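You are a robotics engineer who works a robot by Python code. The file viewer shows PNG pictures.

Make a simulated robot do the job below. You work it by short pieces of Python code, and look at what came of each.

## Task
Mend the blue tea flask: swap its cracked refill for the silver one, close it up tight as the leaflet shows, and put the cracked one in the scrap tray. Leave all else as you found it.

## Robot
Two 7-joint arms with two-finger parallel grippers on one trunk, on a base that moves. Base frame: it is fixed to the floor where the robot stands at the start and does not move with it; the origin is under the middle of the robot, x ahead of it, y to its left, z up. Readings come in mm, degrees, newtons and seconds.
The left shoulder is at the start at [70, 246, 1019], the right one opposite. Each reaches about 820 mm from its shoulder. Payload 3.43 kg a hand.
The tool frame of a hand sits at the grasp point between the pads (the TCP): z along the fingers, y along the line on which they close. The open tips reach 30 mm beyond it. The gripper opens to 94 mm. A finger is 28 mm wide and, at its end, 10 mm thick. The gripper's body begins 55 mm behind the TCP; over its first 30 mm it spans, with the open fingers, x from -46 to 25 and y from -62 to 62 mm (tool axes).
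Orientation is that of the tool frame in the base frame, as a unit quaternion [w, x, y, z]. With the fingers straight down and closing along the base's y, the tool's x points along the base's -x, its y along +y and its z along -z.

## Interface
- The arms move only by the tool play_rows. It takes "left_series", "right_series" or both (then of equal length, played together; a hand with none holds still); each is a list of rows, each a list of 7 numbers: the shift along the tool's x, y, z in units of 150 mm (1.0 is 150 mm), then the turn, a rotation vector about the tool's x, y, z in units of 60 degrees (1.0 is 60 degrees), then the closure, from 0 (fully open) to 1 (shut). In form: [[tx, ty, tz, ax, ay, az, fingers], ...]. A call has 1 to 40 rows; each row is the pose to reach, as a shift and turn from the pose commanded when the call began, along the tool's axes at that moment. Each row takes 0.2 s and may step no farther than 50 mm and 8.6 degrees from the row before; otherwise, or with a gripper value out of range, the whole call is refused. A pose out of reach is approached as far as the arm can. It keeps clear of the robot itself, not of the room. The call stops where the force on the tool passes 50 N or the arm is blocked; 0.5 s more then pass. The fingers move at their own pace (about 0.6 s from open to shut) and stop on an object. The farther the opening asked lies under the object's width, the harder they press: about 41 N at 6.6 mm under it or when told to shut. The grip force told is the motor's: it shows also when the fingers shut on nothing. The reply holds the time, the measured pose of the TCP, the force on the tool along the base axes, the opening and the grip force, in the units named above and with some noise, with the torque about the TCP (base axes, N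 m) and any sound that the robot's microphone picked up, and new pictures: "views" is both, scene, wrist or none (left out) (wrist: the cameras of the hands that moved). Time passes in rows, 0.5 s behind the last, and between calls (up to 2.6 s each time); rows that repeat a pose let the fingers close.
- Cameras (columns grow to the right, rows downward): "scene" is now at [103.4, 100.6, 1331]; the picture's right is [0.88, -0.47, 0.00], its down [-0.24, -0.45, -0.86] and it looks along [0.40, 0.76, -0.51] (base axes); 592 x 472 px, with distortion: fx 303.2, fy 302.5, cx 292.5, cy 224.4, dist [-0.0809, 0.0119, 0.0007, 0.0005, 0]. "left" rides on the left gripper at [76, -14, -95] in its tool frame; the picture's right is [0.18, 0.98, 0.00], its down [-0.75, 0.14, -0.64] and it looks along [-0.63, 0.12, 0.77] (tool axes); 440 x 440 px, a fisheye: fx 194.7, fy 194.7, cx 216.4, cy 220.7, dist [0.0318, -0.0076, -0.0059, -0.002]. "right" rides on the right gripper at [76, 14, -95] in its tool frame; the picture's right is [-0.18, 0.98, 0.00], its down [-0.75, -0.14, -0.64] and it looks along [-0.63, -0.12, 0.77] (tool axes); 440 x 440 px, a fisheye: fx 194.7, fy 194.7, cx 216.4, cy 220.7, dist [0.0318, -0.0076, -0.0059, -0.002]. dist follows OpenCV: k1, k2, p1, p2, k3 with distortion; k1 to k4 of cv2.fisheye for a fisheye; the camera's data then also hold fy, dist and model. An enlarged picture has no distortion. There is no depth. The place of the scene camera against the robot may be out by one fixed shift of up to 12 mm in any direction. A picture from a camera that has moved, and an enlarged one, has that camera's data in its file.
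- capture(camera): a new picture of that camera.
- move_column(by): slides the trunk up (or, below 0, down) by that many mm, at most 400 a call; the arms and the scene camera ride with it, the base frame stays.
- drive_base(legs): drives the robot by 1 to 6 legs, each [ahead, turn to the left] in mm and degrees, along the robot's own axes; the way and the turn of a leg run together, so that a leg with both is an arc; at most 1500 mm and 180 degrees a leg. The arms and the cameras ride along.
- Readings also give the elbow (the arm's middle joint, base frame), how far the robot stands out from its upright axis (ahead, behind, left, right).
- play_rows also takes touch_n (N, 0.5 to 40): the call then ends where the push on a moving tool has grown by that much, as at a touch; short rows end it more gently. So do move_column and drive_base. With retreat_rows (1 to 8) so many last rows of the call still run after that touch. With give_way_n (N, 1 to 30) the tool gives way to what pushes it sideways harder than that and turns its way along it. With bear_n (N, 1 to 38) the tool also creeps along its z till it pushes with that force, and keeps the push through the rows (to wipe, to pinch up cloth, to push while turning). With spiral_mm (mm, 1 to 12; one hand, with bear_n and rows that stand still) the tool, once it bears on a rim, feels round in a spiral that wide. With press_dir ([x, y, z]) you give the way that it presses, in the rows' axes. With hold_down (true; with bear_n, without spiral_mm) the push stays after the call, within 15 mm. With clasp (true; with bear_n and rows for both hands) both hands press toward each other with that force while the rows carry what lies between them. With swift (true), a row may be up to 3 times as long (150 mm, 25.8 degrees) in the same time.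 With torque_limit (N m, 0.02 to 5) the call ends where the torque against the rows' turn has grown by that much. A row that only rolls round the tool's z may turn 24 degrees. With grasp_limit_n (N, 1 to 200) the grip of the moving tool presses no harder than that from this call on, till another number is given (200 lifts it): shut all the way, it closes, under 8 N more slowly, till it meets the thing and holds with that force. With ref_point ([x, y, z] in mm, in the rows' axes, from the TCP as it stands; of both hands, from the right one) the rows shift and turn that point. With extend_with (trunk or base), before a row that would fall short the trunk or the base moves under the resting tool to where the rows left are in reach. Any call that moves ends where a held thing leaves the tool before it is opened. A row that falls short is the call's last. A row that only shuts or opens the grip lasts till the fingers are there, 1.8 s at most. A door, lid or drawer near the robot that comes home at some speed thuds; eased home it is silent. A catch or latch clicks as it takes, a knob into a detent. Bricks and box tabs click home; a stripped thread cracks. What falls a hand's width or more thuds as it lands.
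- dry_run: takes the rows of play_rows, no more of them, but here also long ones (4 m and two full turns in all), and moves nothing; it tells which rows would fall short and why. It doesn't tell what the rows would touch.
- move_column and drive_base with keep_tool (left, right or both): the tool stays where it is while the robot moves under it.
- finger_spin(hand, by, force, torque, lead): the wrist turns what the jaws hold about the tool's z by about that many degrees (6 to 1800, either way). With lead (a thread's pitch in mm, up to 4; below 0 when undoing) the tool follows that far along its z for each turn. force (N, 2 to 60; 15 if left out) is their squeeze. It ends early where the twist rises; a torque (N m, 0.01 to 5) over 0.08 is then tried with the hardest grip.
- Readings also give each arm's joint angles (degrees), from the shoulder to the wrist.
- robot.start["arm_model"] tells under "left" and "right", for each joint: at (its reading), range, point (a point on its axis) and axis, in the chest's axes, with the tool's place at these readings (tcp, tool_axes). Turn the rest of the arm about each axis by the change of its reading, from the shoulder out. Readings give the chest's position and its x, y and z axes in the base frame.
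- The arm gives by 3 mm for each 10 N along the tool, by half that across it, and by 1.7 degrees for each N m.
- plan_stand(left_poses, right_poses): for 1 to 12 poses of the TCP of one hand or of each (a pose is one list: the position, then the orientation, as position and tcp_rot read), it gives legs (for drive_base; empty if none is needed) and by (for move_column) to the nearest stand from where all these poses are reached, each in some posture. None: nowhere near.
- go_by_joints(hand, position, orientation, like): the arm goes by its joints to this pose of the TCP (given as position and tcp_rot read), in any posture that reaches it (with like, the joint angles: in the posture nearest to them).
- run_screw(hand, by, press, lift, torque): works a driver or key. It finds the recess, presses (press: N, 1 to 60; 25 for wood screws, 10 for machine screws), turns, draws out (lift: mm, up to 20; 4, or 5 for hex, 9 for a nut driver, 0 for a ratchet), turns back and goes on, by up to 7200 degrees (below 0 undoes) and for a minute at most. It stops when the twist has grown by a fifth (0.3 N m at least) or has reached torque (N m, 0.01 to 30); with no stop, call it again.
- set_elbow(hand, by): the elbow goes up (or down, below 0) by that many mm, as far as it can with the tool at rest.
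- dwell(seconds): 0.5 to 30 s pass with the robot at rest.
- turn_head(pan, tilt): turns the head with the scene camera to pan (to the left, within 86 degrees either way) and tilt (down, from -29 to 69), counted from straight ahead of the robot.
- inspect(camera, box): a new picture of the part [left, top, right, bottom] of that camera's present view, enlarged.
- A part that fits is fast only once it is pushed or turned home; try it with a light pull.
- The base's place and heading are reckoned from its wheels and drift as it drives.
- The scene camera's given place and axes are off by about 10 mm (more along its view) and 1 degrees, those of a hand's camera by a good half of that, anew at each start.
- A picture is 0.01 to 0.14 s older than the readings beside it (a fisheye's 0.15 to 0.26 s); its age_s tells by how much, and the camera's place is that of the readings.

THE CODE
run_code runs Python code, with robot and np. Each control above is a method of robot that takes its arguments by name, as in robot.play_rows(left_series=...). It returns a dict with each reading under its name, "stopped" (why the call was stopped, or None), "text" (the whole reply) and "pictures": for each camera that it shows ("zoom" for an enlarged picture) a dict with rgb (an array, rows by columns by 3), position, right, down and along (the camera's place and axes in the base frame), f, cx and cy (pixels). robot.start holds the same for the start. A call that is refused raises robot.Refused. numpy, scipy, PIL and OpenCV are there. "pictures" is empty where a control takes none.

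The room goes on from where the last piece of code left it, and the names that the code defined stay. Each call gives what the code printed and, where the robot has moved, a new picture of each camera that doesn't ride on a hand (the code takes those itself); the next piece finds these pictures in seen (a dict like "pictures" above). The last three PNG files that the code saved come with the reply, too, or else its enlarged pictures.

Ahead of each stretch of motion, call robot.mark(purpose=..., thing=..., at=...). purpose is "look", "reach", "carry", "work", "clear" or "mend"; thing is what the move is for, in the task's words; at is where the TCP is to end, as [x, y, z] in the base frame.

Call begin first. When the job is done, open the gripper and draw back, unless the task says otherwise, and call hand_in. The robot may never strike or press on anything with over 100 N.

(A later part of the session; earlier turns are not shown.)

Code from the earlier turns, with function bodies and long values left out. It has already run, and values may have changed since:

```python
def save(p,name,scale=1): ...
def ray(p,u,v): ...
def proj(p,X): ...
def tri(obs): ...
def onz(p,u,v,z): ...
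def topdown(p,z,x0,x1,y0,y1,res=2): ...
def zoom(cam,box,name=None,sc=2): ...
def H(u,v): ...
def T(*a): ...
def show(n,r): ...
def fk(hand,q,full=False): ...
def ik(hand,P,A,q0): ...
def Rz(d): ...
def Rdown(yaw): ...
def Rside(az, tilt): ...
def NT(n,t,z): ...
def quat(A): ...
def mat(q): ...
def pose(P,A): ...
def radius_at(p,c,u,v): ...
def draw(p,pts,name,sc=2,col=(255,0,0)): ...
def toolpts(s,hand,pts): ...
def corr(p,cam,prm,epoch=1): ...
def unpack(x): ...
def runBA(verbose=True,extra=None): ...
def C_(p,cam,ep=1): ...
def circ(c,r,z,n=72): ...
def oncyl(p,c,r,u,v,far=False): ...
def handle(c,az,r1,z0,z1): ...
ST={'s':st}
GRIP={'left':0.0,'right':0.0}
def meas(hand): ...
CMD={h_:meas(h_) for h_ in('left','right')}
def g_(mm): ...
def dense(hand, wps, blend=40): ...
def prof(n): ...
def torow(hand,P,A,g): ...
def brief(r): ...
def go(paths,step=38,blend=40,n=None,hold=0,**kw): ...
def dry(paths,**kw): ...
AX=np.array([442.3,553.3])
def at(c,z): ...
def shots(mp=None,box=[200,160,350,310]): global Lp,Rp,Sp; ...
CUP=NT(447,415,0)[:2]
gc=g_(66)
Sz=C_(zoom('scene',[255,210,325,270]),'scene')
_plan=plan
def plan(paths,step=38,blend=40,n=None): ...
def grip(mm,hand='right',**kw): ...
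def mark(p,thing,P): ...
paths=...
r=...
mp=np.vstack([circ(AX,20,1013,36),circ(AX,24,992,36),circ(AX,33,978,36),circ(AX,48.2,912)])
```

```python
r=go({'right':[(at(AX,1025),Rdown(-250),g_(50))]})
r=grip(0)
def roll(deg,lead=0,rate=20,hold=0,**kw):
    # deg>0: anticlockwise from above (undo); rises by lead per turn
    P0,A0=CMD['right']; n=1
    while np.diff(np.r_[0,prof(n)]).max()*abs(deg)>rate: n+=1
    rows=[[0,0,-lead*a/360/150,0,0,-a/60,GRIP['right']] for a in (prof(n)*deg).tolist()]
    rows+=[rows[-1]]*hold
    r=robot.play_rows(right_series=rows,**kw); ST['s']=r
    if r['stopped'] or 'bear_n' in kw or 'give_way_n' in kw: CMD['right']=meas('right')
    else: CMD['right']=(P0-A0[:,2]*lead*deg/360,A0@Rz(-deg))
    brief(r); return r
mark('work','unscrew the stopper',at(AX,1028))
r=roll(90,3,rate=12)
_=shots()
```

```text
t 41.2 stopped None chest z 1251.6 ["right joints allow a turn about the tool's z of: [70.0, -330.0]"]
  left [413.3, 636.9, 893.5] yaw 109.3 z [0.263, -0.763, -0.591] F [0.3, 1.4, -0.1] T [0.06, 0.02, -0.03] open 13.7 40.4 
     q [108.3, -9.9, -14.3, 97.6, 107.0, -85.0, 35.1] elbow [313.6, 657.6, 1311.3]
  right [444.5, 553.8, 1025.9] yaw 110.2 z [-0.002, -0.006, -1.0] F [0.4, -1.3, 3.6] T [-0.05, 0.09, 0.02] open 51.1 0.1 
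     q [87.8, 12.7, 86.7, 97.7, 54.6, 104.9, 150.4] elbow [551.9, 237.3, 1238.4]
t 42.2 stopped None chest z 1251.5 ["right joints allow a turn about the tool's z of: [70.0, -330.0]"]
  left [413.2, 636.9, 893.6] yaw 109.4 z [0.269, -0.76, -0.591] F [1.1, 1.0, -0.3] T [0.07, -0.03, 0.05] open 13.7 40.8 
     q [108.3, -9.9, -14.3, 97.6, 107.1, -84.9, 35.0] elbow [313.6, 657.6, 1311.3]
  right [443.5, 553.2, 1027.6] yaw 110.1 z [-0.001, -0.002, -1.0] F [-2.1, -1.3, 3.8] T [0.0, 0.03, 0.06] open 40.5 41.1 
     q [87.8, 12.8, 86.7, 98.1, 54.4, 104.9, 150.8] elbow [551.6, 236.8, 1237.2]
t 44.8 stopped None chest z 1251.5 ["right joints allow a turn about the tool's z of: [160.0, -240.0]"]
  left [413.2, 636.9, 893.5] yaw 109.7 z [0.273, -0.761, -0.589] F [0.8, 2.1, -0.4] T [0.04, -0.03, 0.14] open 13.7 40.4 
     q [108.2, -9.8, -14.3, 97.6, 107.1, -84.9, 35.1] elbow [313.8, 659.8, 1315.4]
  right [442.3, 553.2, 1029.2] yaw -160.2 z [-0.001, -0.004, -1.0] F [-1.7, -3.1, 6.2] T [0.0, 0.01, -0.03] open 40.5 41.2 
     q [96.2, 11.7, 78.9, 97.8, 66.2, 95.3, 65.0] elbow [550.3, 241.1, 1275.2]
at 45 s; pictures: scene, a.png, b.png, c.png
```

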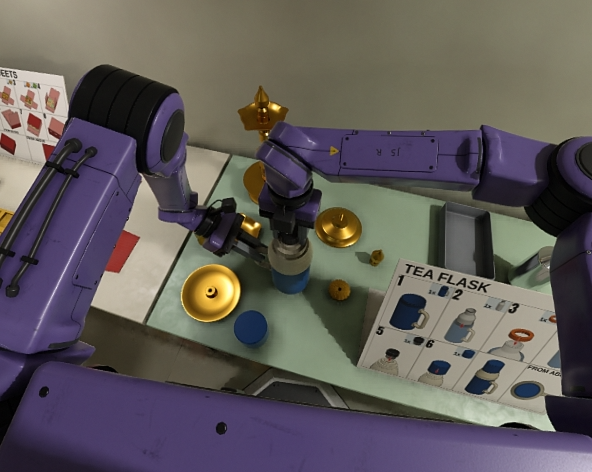

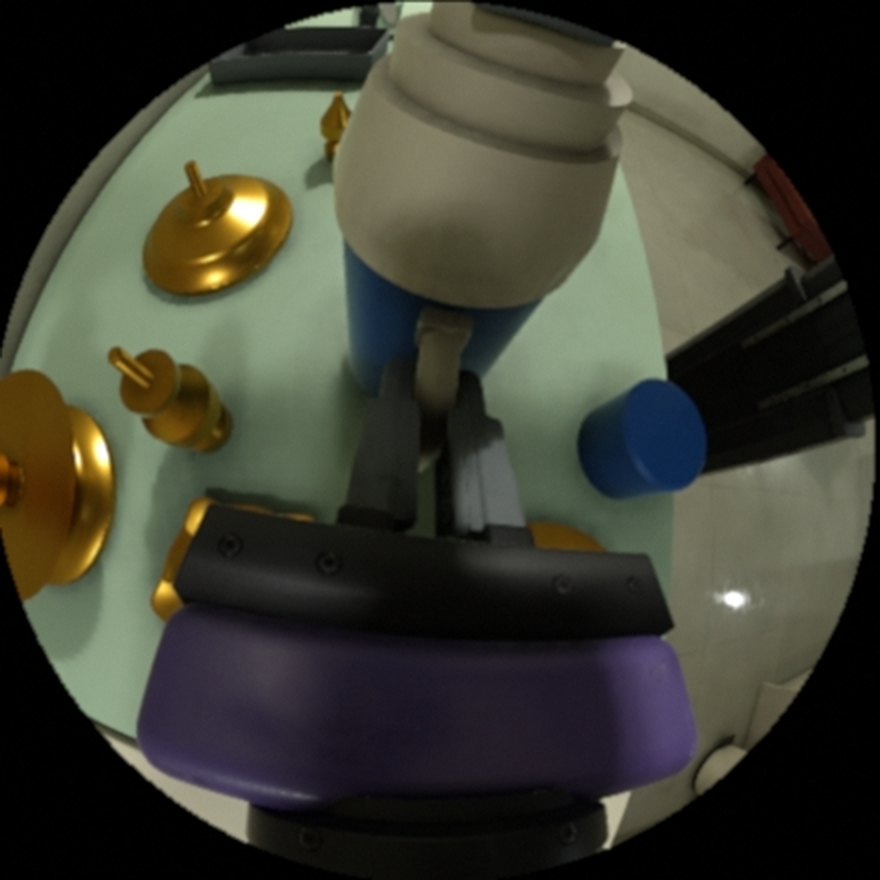

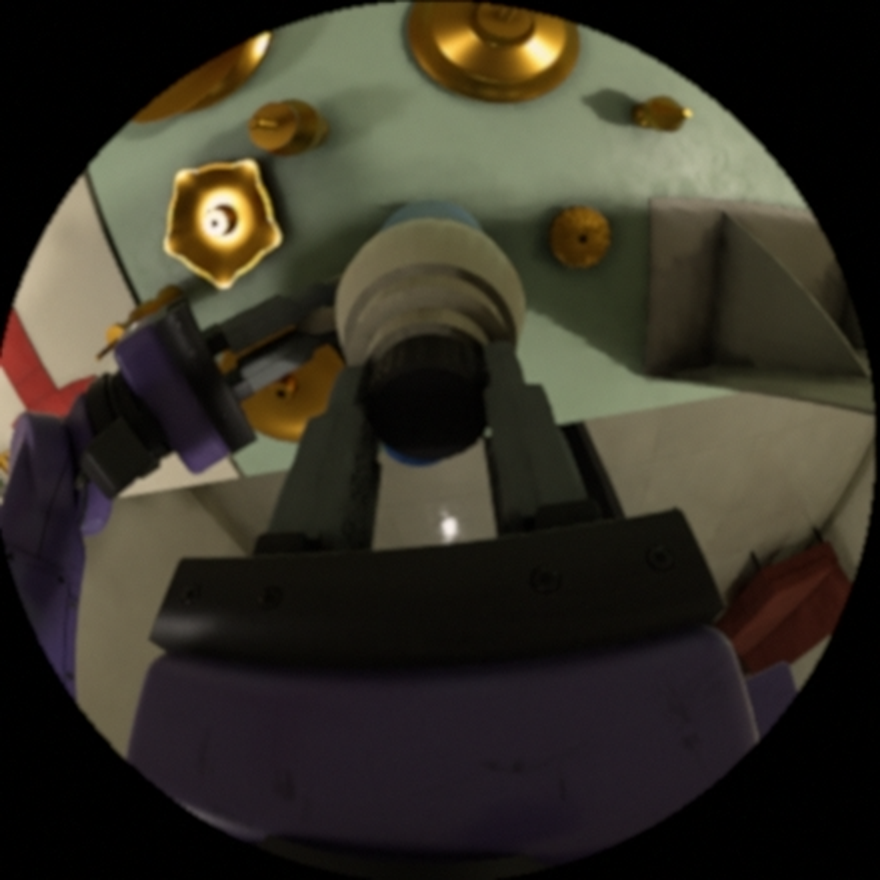

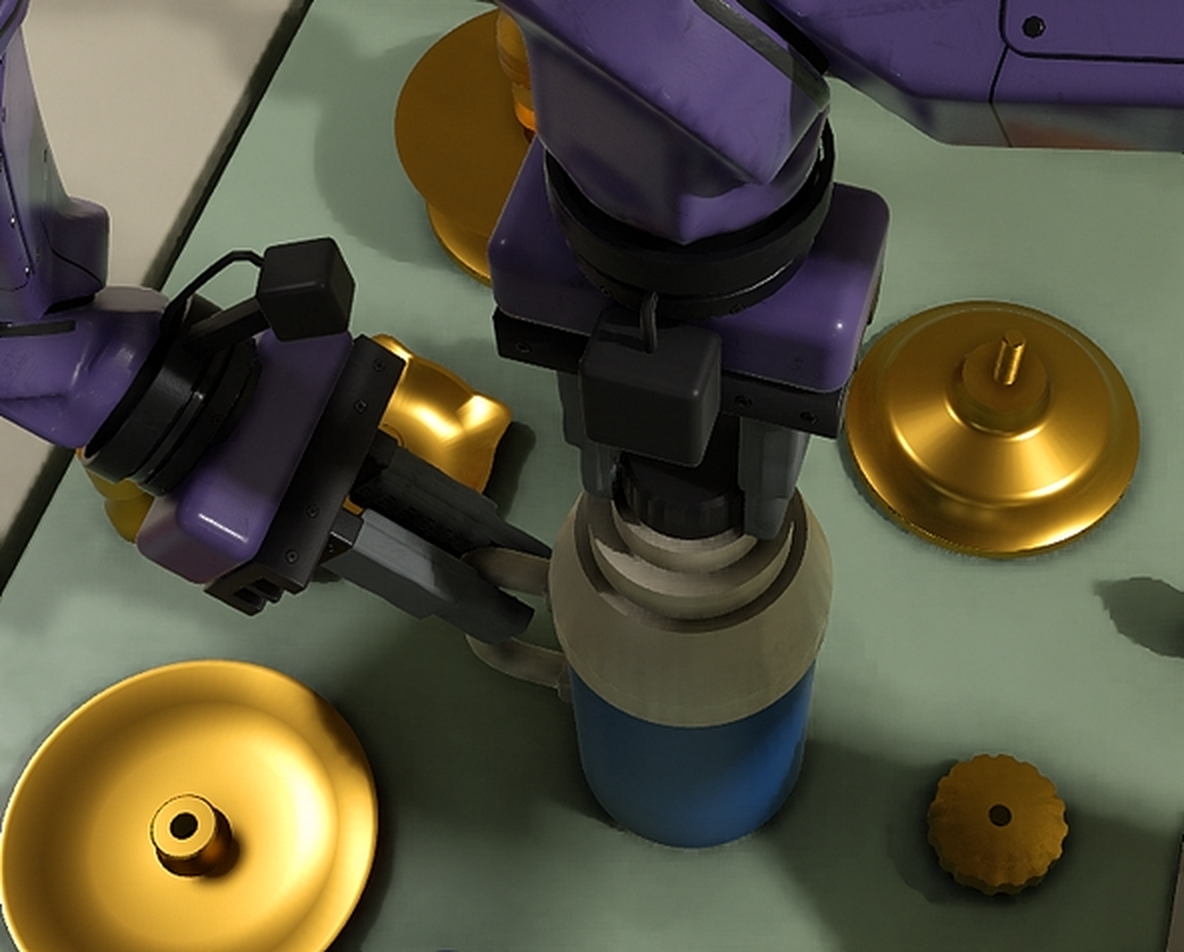

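```python
print(CMD['right'][0])
r=roll(220,5,rate=20,hold=2)
print(CMD['right'][0])
_=shots(box=[250,200,330,280])
```

```text
[ 442.3  553.3 1025.8]
t 48.2 stopped None chest z 1251.5 ["right joints allow a turn about the tool's z of: [360.0, -20.0]"]
  left [413.4, 637.1, 893.6] yaw 109.6 z [0.269, -0.762, -0.589] F [0.7, 2.0, 0.0] T [0.06, 0.02, 0.09] open 13.7 40.8 
     q [108.3, -9.8, -14.3, 97.6, 107.0, -85.0, 35.2] elbow [316.5, 658.4, 1314.2]
  right [443.7, 553.3, 1029.2] yaw 60.0 z [-0.002, -0.004, -1.0] F [-1.3, -2.2, 1.3] T [-0.11, 0.05, 0.01] open 40.5 41.2 
     q [107.7, 8.5, 68.3, 98.0, 82.2, 82.6, -152.1] elbow [535.4, 250.8, 1328.3]
[ 442.3  553.3 1028.8]
at 48 s; pictures: scene, a.png, b.png, c.png
```

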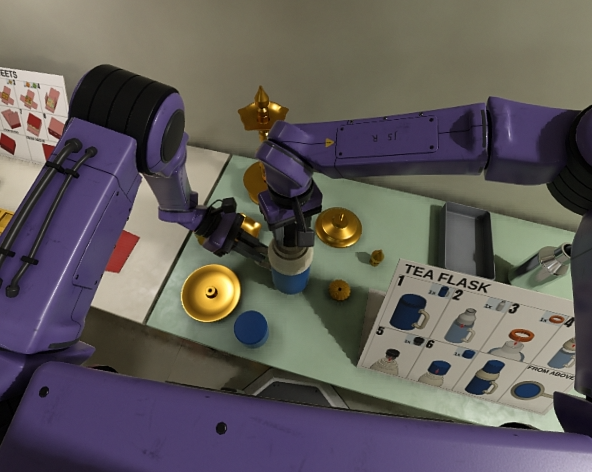

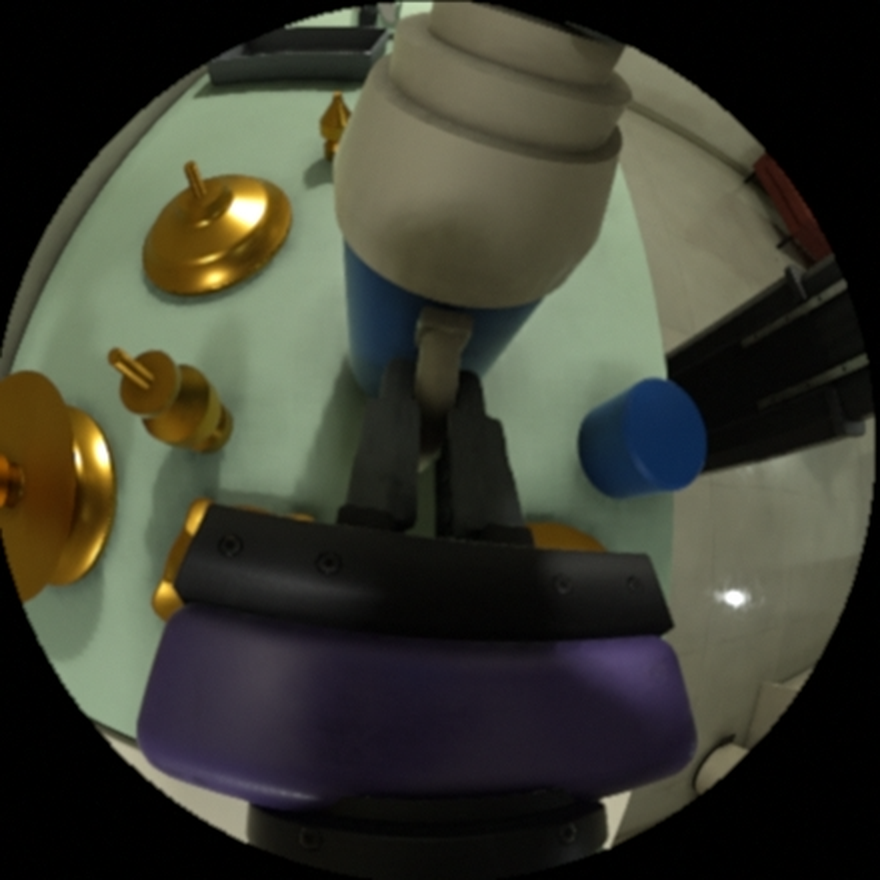

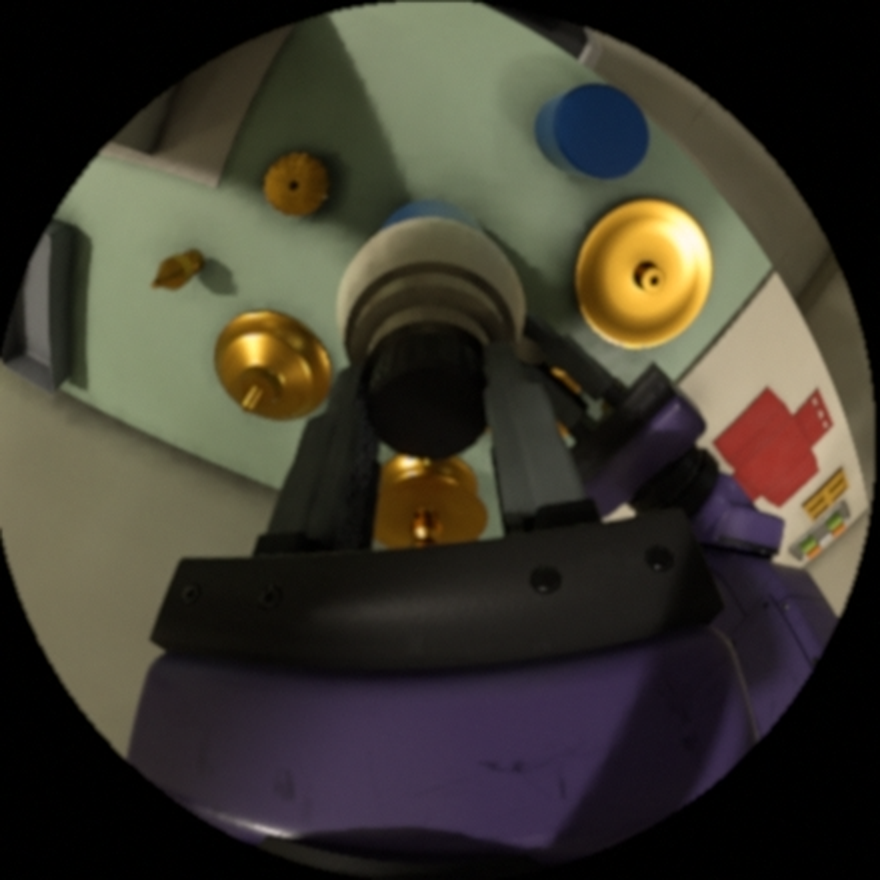

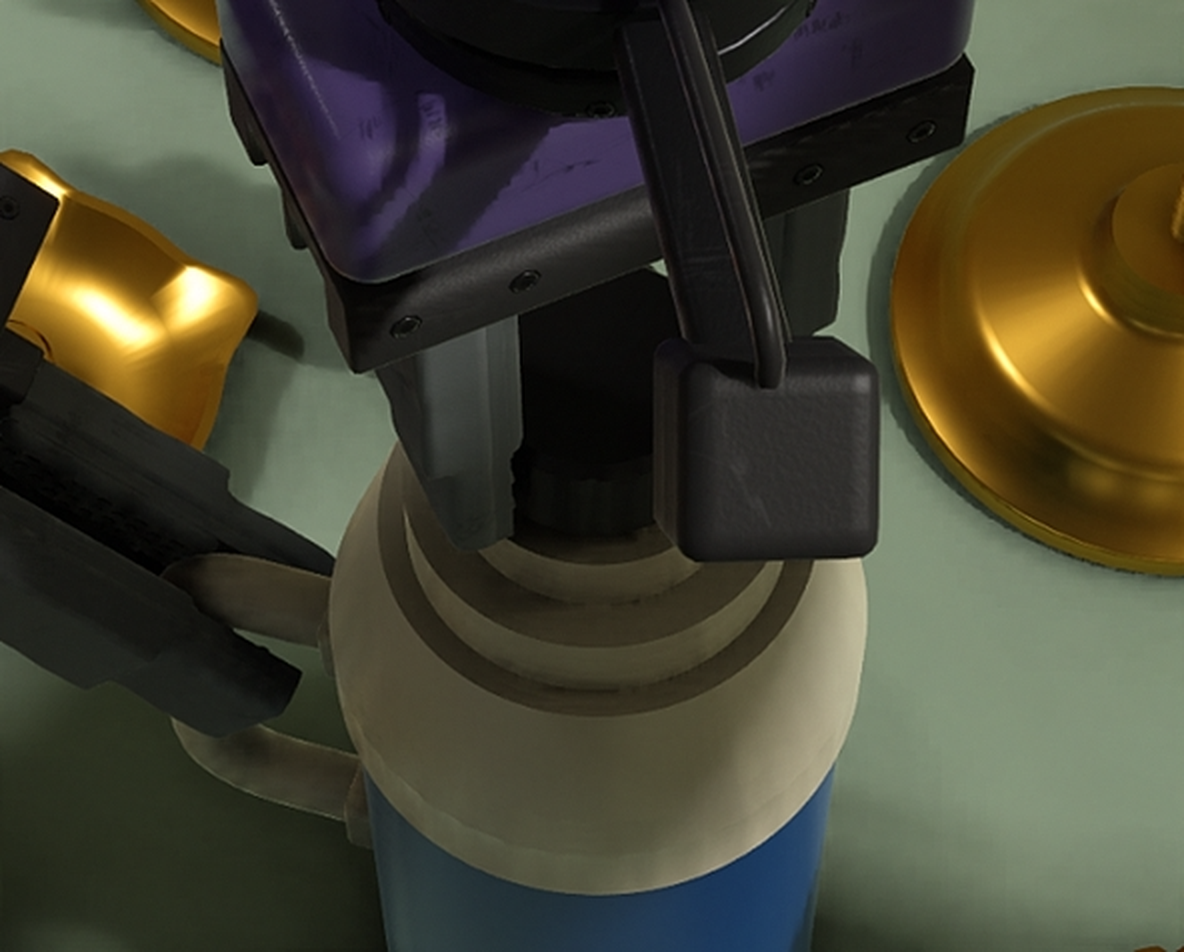

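```python
def up(dz,g=None,**kw):
    P,A=CMD['right']; return go({'right':[(P+[0,0,dz],A,GRIP['right'] if g is None else g)]},**kw)
r=up(3,step=2,hold=2)
```

```text
t 49.1 stopped None chest z 1251.5 ["right joints allow a turn about the tool's z of: [360.0, -20.0]"]
  left [413.8, 636.3, 893.3] yaw 109.6 z [0.271, -0.763, -0.588] F [0.7, 0.0, 1.6] T [-0.1, 0.02, 0.04] open 13.7 41.0 
     q [108.3, -9.8, -14.2, 97.6, 107.0, -85.1, 35.2] elbow [316.5, 658.4, 1314.2]
  right [444.1, 553.2, 1029.7] yaw 60.0 z [-0.001, -0.005, -1.0] F [-1.6, -0.2, -6.7] T [-0.17, 0.06, -0.02] open 40.5 40.7 
     q [107.8, 8.4, 68.4, 98.0, 82.3, 82.8, -152.1] elbow [531.2, 249.5, 1329.4]
at 49 s; pictures: scene
```

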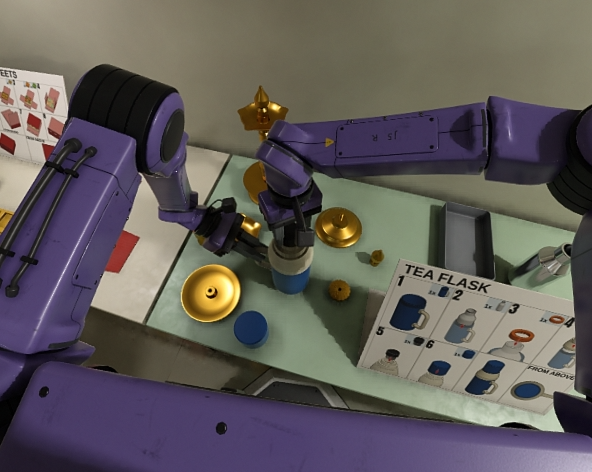

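```python
r=up(-2.5,g_(54),n=1,hold=1)
r=roll(-310,0,rate=23.5)
r=grip(0)
r=roll(310,5.5,rate=22,hold=2)
print(CMD['right'][0])
_=shots(box=[250,200,330,280])
```

```text
t 49.7 stopped None chest z 1251.7 ["right joints allow a turn about the tool's z of: [360.0, -20.0]"]
  left [413.3, 636.3, 893.0] yaw 109.3 z [0.269, -0.761, -0.59] F [-0.2, 0.2, 3.0] T [0.13, -0.08, 0.06] open 13.7 41.4 
     q [108.3, -9.9, -14.3, 97.7, 107.1, -84.9, 34.9] elbow [316.5, 658.4, 1314.2]
  right [443.4, 555.6, 1030.8] yaw 60.2 z [-0.006, 0.003, -1.0] F [-0.4, 0.0, -0.4] T [0.0, 0.01, 0.01] open 54.3 0.0 
     q [107.6, 8.8, 68.5, 98.0, 82.3, 82.4, -152.2] elbow [535.0, 247.6, 1328.0]
t 53.3 stopped None chest z 1252.0 ["right joints allow a turn about the tool's z of: [70.0, -330.0]"]
  left [412.1, 636.2, 893.8] yaw 109.3 z [0.266, -0.762, -0.59] F [0.3, 0.3, 1.3] T [0.14, 0.04, -0.03] open 13.7 40.5 
     q [108.4, -10.0, -14.3, 97.7, 107.1, -84.9, 35.0] elbow [316.5, 658.4, 1314.2]
  right [442.1, 554.1, 1030.9] yaw 109.7 z [0.001, 0.004, -1.0] F [1.0, -0.5, 0.1] T [0.0, -0.01, -0.01] open 54.3 0.0 
     q [88.6, 12.9, 86.5, 98.3, 55.3, 104.3, 151.6] elbow [552.2, 232.3, 1241.8]
t 54.1 stopped None chest z 1251.9 ["right joints allow a turn about the tool's z of: [70.0, -330.0]"]
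  left [412.1, 636.1, 893.8] yaw 109.4 z [0.27, -0.761, -0.59] F [-0.3, 0.2, 0.9] T [0.07, -0.02, 0.07] open 13.7 41.1 
     q [108.4, -9.9, -14.3, 97.8, 107.1, -84.9, 35.0] elbow [316.5, 658.4, 1314.2]
  right [441.8, 553.8, 1029.2] yaw 110.0 z [-0.0, 0.003, -1.0] F [-0.3, -0.5, 0.9] T [0.0, -0.01, -0.01] open 40.5 41.1 
     q [88.6, 12.9, 86.5, 98.3, 55.4, 104.3, 151.4] elbow [552.2, 232.3, 1241.8]
t 58.2 stopped None chest z 1251.9 ["right joints allow a turn about the tool's z of: [360.0, -20.0]"]
  left [412.4, 636.1, 893.7] yaw 109.3 z [0.266, -0.764, -0.588] F [0.0, -0.7, 2.0] T [-0.09, -0.03, 0.0] open 13.7 40.9 
     q [108.3, -9.8, -14.2, 97.7, 107.0, -85.1, 35.1] elbow [316.5, 658.4, 1314.2]
  right [444.0, 553.6, 1034.0] yaw 60.0 z [0.0, -0.004, -1.0] F [-0.4, 0.6, -5.9] T [-0.05, -0.03, -0.01] open 40.5 40.6 
     q [108.2, 8.5, 68.5, 98.1, 82.3, 82.9, -151.9] elbow [535.8, 251.3, 1331.6]
[ 442.3  553.3 1034. ]
at 58 s; pictures: scene, a.png, b.png, c.png
```

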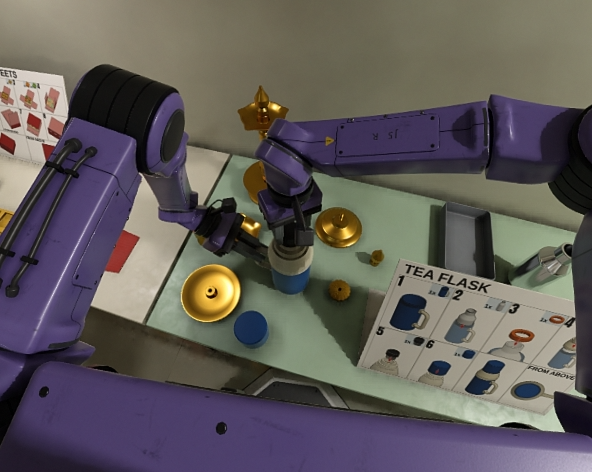

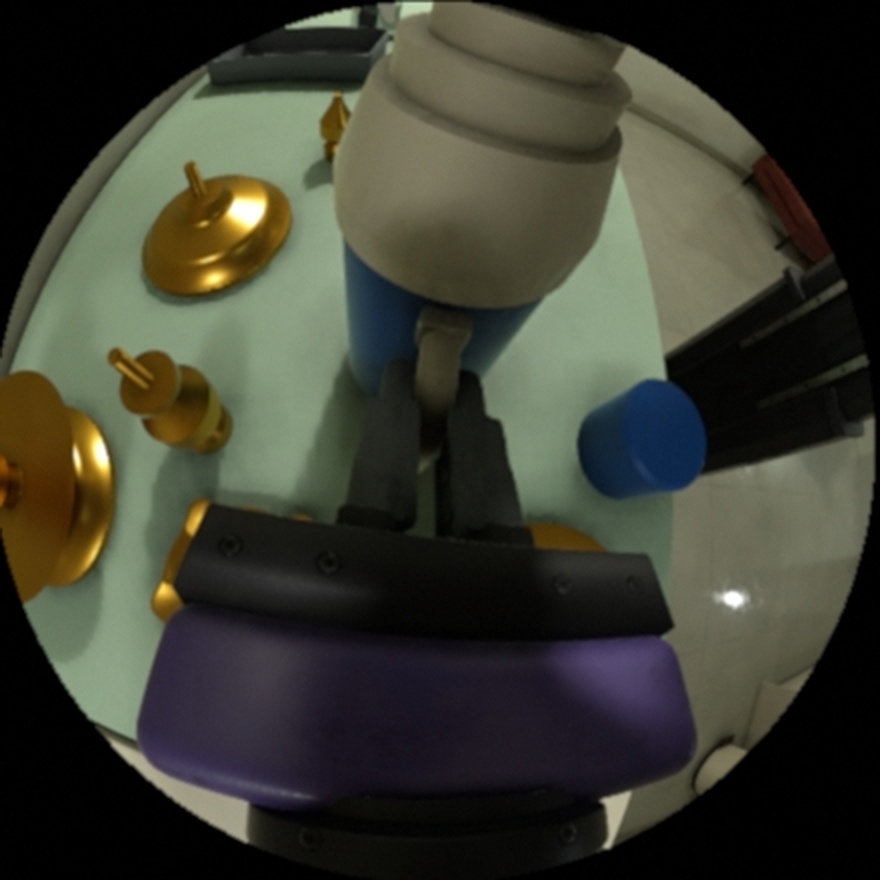

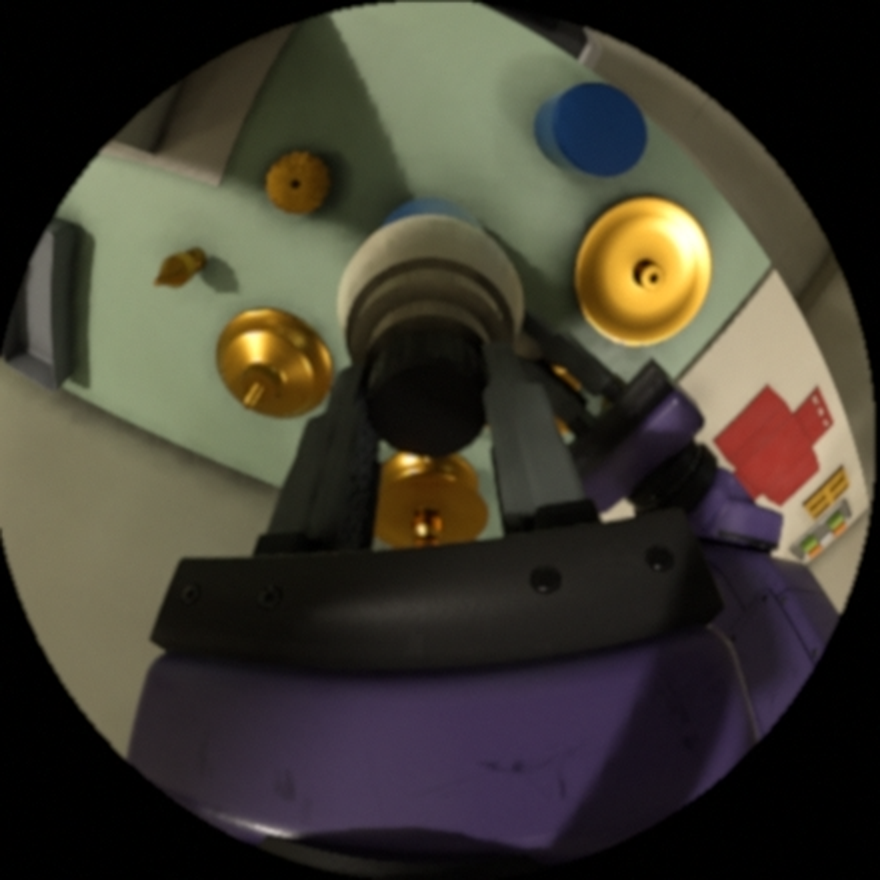

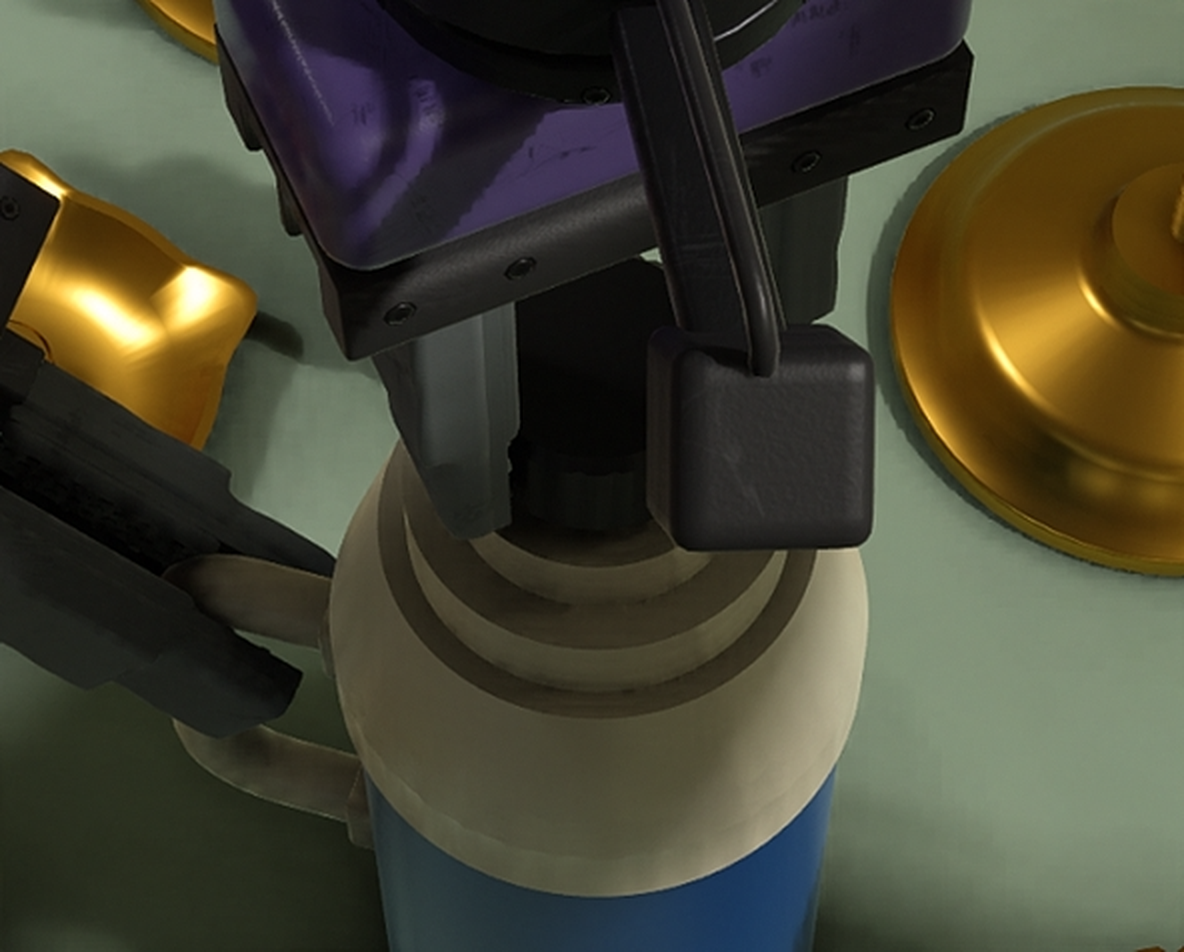

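```python
r=up(-3.5,g_(54),n=1,hold=1)
r=roll(-300,0,rate=23.5)
r=grip(0)
r=roll(270,5.5,rate=22,hold=2)
print(CMD['right'][0])
_=shots(box=[250,200,330,280])
```

```text
t 58.9 stopped None chest z 1252.0 ["right joints allow a turn about the tool's z of: [360.0, -20.0]"]
  left [412.2, 635.8, 893.7] yaw 109.2 z [0.268, -0.763, -0.589] F [-0.3, 0.2, 2.2] T [0.05, -0.05, 0.02] open 13.7 41.1 
     q [108.3, -9.9, -14.3, 97.7, 107.1, -84.9, 34.9] elbow [316.5, 658.4, 1314.2]
  right [442.9, 554.2, 1031.8] yaw 60.0 z [0.0, -0.004, -1.0] F [-1.6, -0.1, -0.7] T [0.01, -0.01, -0.01] open 54.2 0.0 
     q [107.9, 8.4, 68.4, 98.1, 82.2, 82.7, -151.7] elbow [534.2, 250.5, 1329.6]
t 62.6 stopped None chest z 1252.4 ["right joints allow a turn about the tool's z of: [80.0, -320.0]"]
  left [412.2, 635.9, 893.8] yaw 109.2 z [0.267, -0.761, -0.591] F [0.4, -1.5, 1.7] T [0.06, -0.02, 0.03] open 13.7 41.3 
     q [108.3, -9.9, -14.3, 97.7, 107.1, -84.9, 35.0] elbow [316.5, 658.4, 1314.2]
  right [442.4, 553.6, 1031.8] yaw 120.0 z [-0.002, 0.004, -1.0] F [-0.1, -0.2, 0.4] T [0.0, 0.01, -0.02] open 54.2 0.0 
     q [90.2, 12.8, 85.1, 98.3, 57.4, 102.6, 142.1] elbow [551.1, 234.9, 1247.3]
t 63.5 stopped None chest z 1252.4 ["right joints allow a turn about the tool's z of: [80.0, -320.0]"]
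  left [412.2, 635.9, 893.8] yaw 109.4 z [0.268, -0.763, -0.589] F [0.7, -0.2, 1.1] T [0.09, -0.02, 0.11] open 13.7 40.6 
     q [108.3, -9.9, -14.2, 97.7, 107.1, -84.9, 35.0] elbow [316.5, 658.4, 1314.2]
  right [443.3, 553.0, 1031.4] yaw 120.0 z [-0.002, 0.001, -1.0] F [-0.3, 0.1, 0.0] T [0.02, 0.0, -0.03] open 40.5 40.6 
     q [90.2, 12.8, 85.1, 98.4, 57.4, 102.6, 142.2] elbow [551.1, 234.9, 1247.3]
t 67.1 stopped None chest z 1252.3 ["right joints allow a turn about the tool's z of: [350.0, -50.0]"]
  left [412.5, 636.1, 893.8] yaw 109.5 z [0.266, -0.765, -0.587] F [1.3, -0.1, 2.0] T [-0.02, 0.04, 0.05] open 13.7 41.0 
     q [108.3, -9.9, -14.2, 97.6, 107.0, -85.0, 35.2] elbow [316.5, 658.4, 1314.2]
  right [443.4, 553.6, 1033.8] yaw 30.3 z [-0.001, -0.002, -1.0] F [0.0, 0.9, -5.5] T [-0.06, -0.04, 0.0] open 40.5 40.9 
     q [107.4, 8.9, 69.2, 98.1, 81.4, 83.9, -122.5] elbow [537.7, 248.2, 1329.0]
[ 442.3  553.3 1034.7]
at 67 s; pictures: scene, a.png, b.png, c.png
```

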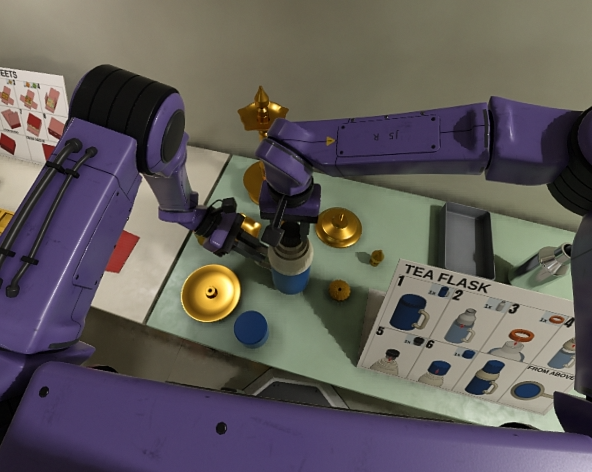

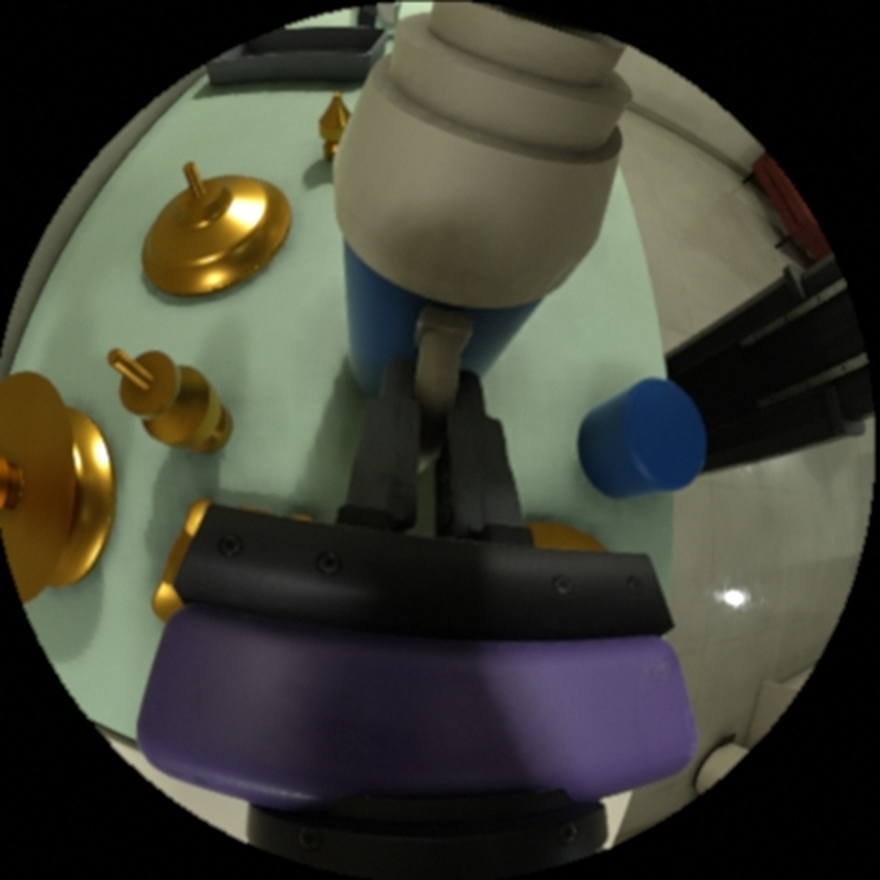

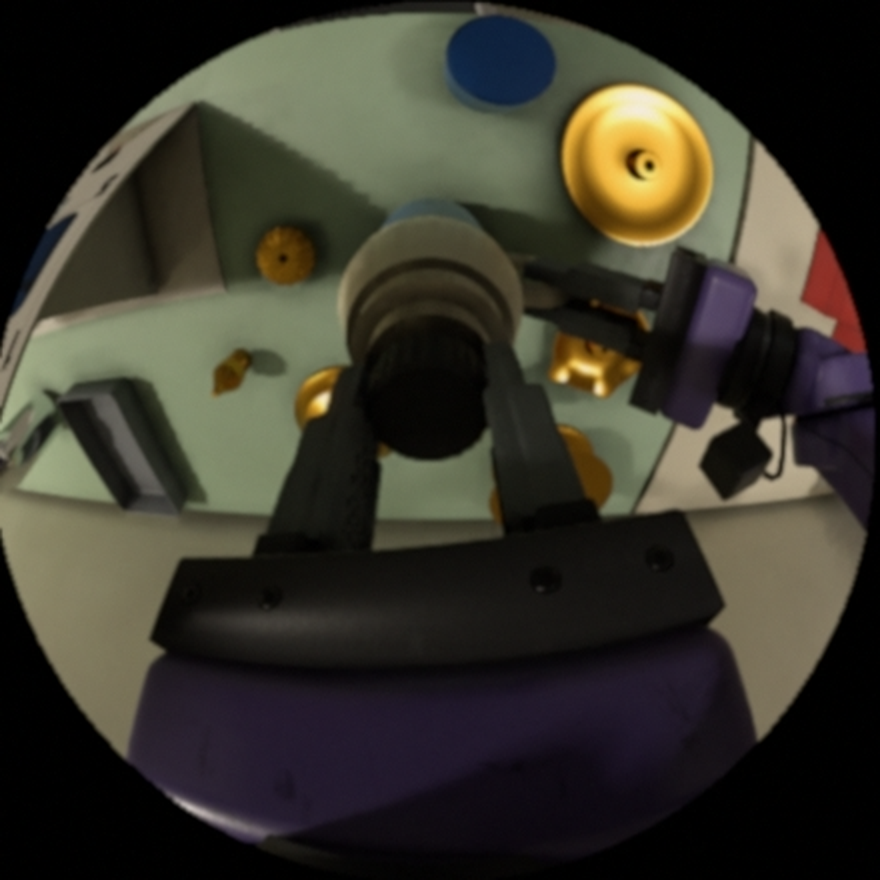

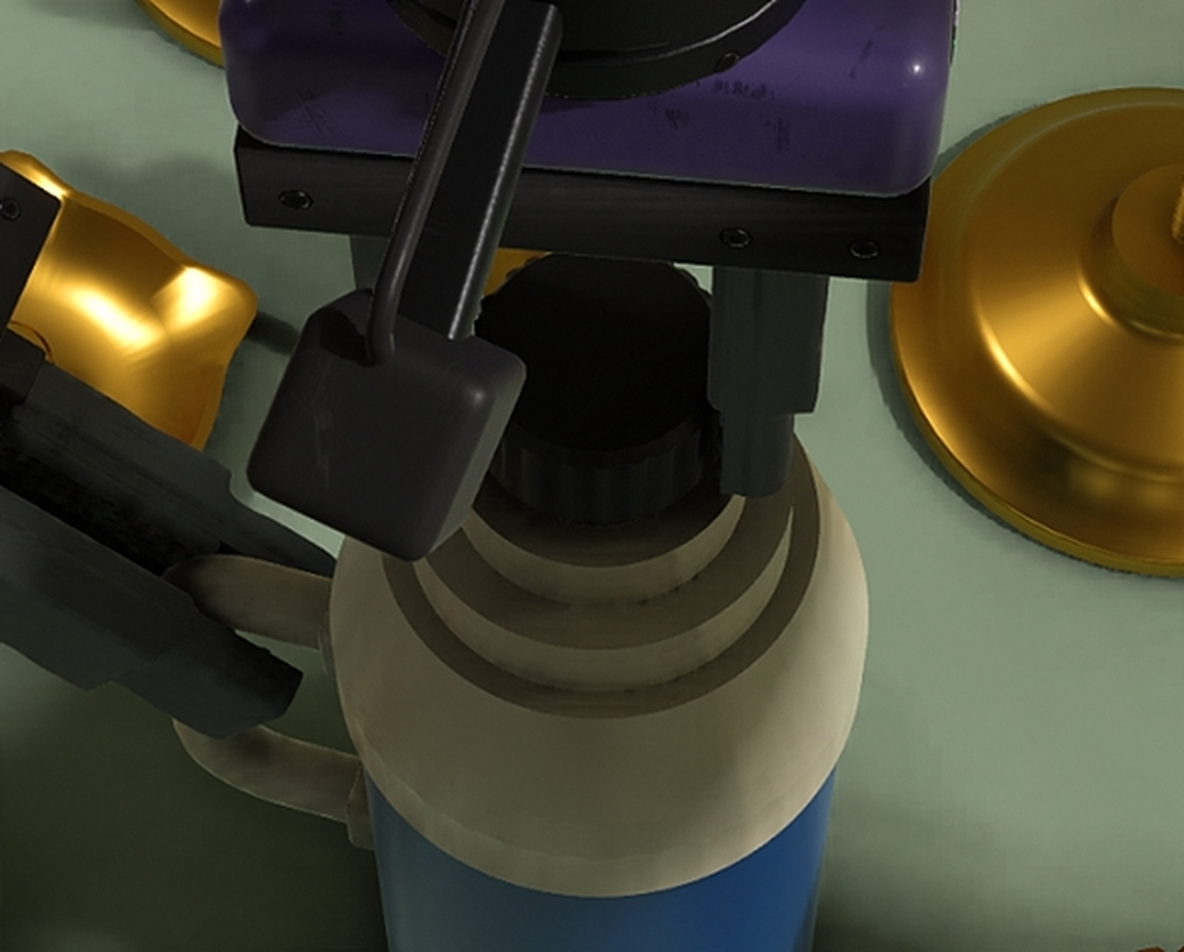

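```python
r=up(-2.5,g_(54),n=1,hold=1)
r=roll(-280,0,rate=23.5)
r=grip(0)
r=roll(290,5.5,rate=22,hold=2)
print(CMD['right'][0])
_=shots(box=[250,200,330,280])
```

```text
t 67.7 stopped None chest z 1252.5 ["right joints allow a turn about the tool's z of: [350.0, -50.0]"]
  left [412.1, 635.9, 893.8] yaw 109.3 z [0.266, -0.762, -0.59] F [0.0, -0.8, 1.9] T [0.07, -0.06, 0.01] open 13.7 40.8 
     q [108.2, -9.9, -14.3, 97.7, 107.1, -84.9, 34.9] elbow [316.5, 658.4, 1314.2]
  right [443.7, 552.7, 1033.2] yaw 30.3 z [-0.001, -0.002, -1.0] F [0.2, -1.0, -1.4] T [0.0, -0.01, 0.01] open 54.4 0.1 
     q [107.3, 8.7, 69.2, 97.9, 81.3, 83.8, -122.5] elbow [537.4, 249.5, 1327.2]
t 71.3 stopped None chest z 1252.4 ["right joints allow a turn about the tool's z of: [70.0, -330.0]"]
  left [412.2, 635.9, 893.8] yaw 109.3 z [0.266, -0.762, -0.59] F [0.2, 0.1, 1.4] T [0.07, 0.0, -0.07] open 13.7 41.5 
     q [108.3, -9.9, -14.3, 97.7, 107.0, -84.9, 35.0] elbow [316.5, 658.4, 1314.2]
  right [442.2, 553.7, 1032.4] yaw 110.0 z [0.0, -0.0, -1.0] F [-0.3, -0.3, 0.1] T [0.0, -0.01, -0.01] open 54.4 0.0 
     q [89.8, 12.8, 85.6, 98.3, 56.8, 103.5, 151.7] elbow [550.1, 239.0, 1247.9]
t 72.2 stopped None chest z 1252.4 ["right joints allow a turn about the tool's z of: [70.0, -330.0]"]
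  left [412.2, 635.9, 893.8] yaw 109.3 z [0.269, -0.762, -0.589] F [0.5, -0.4, 0.7] T [0.07, -0.03, 0.08] open 13.7 40.8 
     q [108.3, -9.9, -14.2, 97.7, 107.1, -84.9, 35.0] elbow [316.5, 658.4, 1314.2]
  right [443.0, 553.4, 1033.8] yaw 109.8 z [-0.001, -0.002, -1.0] F [0.4, -1.4, 0.9] T [0.05, 0.0, -0.03] open 40.0 41.0 
     q [89.8, 12.8, 85.7, 98.4, 56.8, 103.5, 151.8] elbow [551.8, 234.9, 1247.4]
t 75.9 stopped None chest z 1252.4 ["right joints allow a turn about the tool's z of: [360.0, -40.0]"]
  left [412.2, 635.9, 893.8] yaw 109.3 z [0.266, -0.762, -0.59] F [0.4, 0.8, 1.6] T [0.1, -0.04, 0.01] open 13.7 40.9 
     q [108.3, -9.9, -14.3, 97.7, 107.1, -84.9, 34.9] elbow [316.5, 658.4, 1314.2]
  right [443.6, 553.5, 1038.3] yaw 39.9 z [0.0, 0.0, -1.0] F [-0.5, 1.2, 0.4] T [0.0, 0.05, -0.04] open 40.0 41.2 
     q [108.0, 8.9, 69.2, 98.1, 82.1, 83.7, -132.4] elbow [534.0, 247.0, 1332.1]
[ 442.3  553.3 1036.6]
at 76 s; pictures: scene, a.png, b.png, c.png
```

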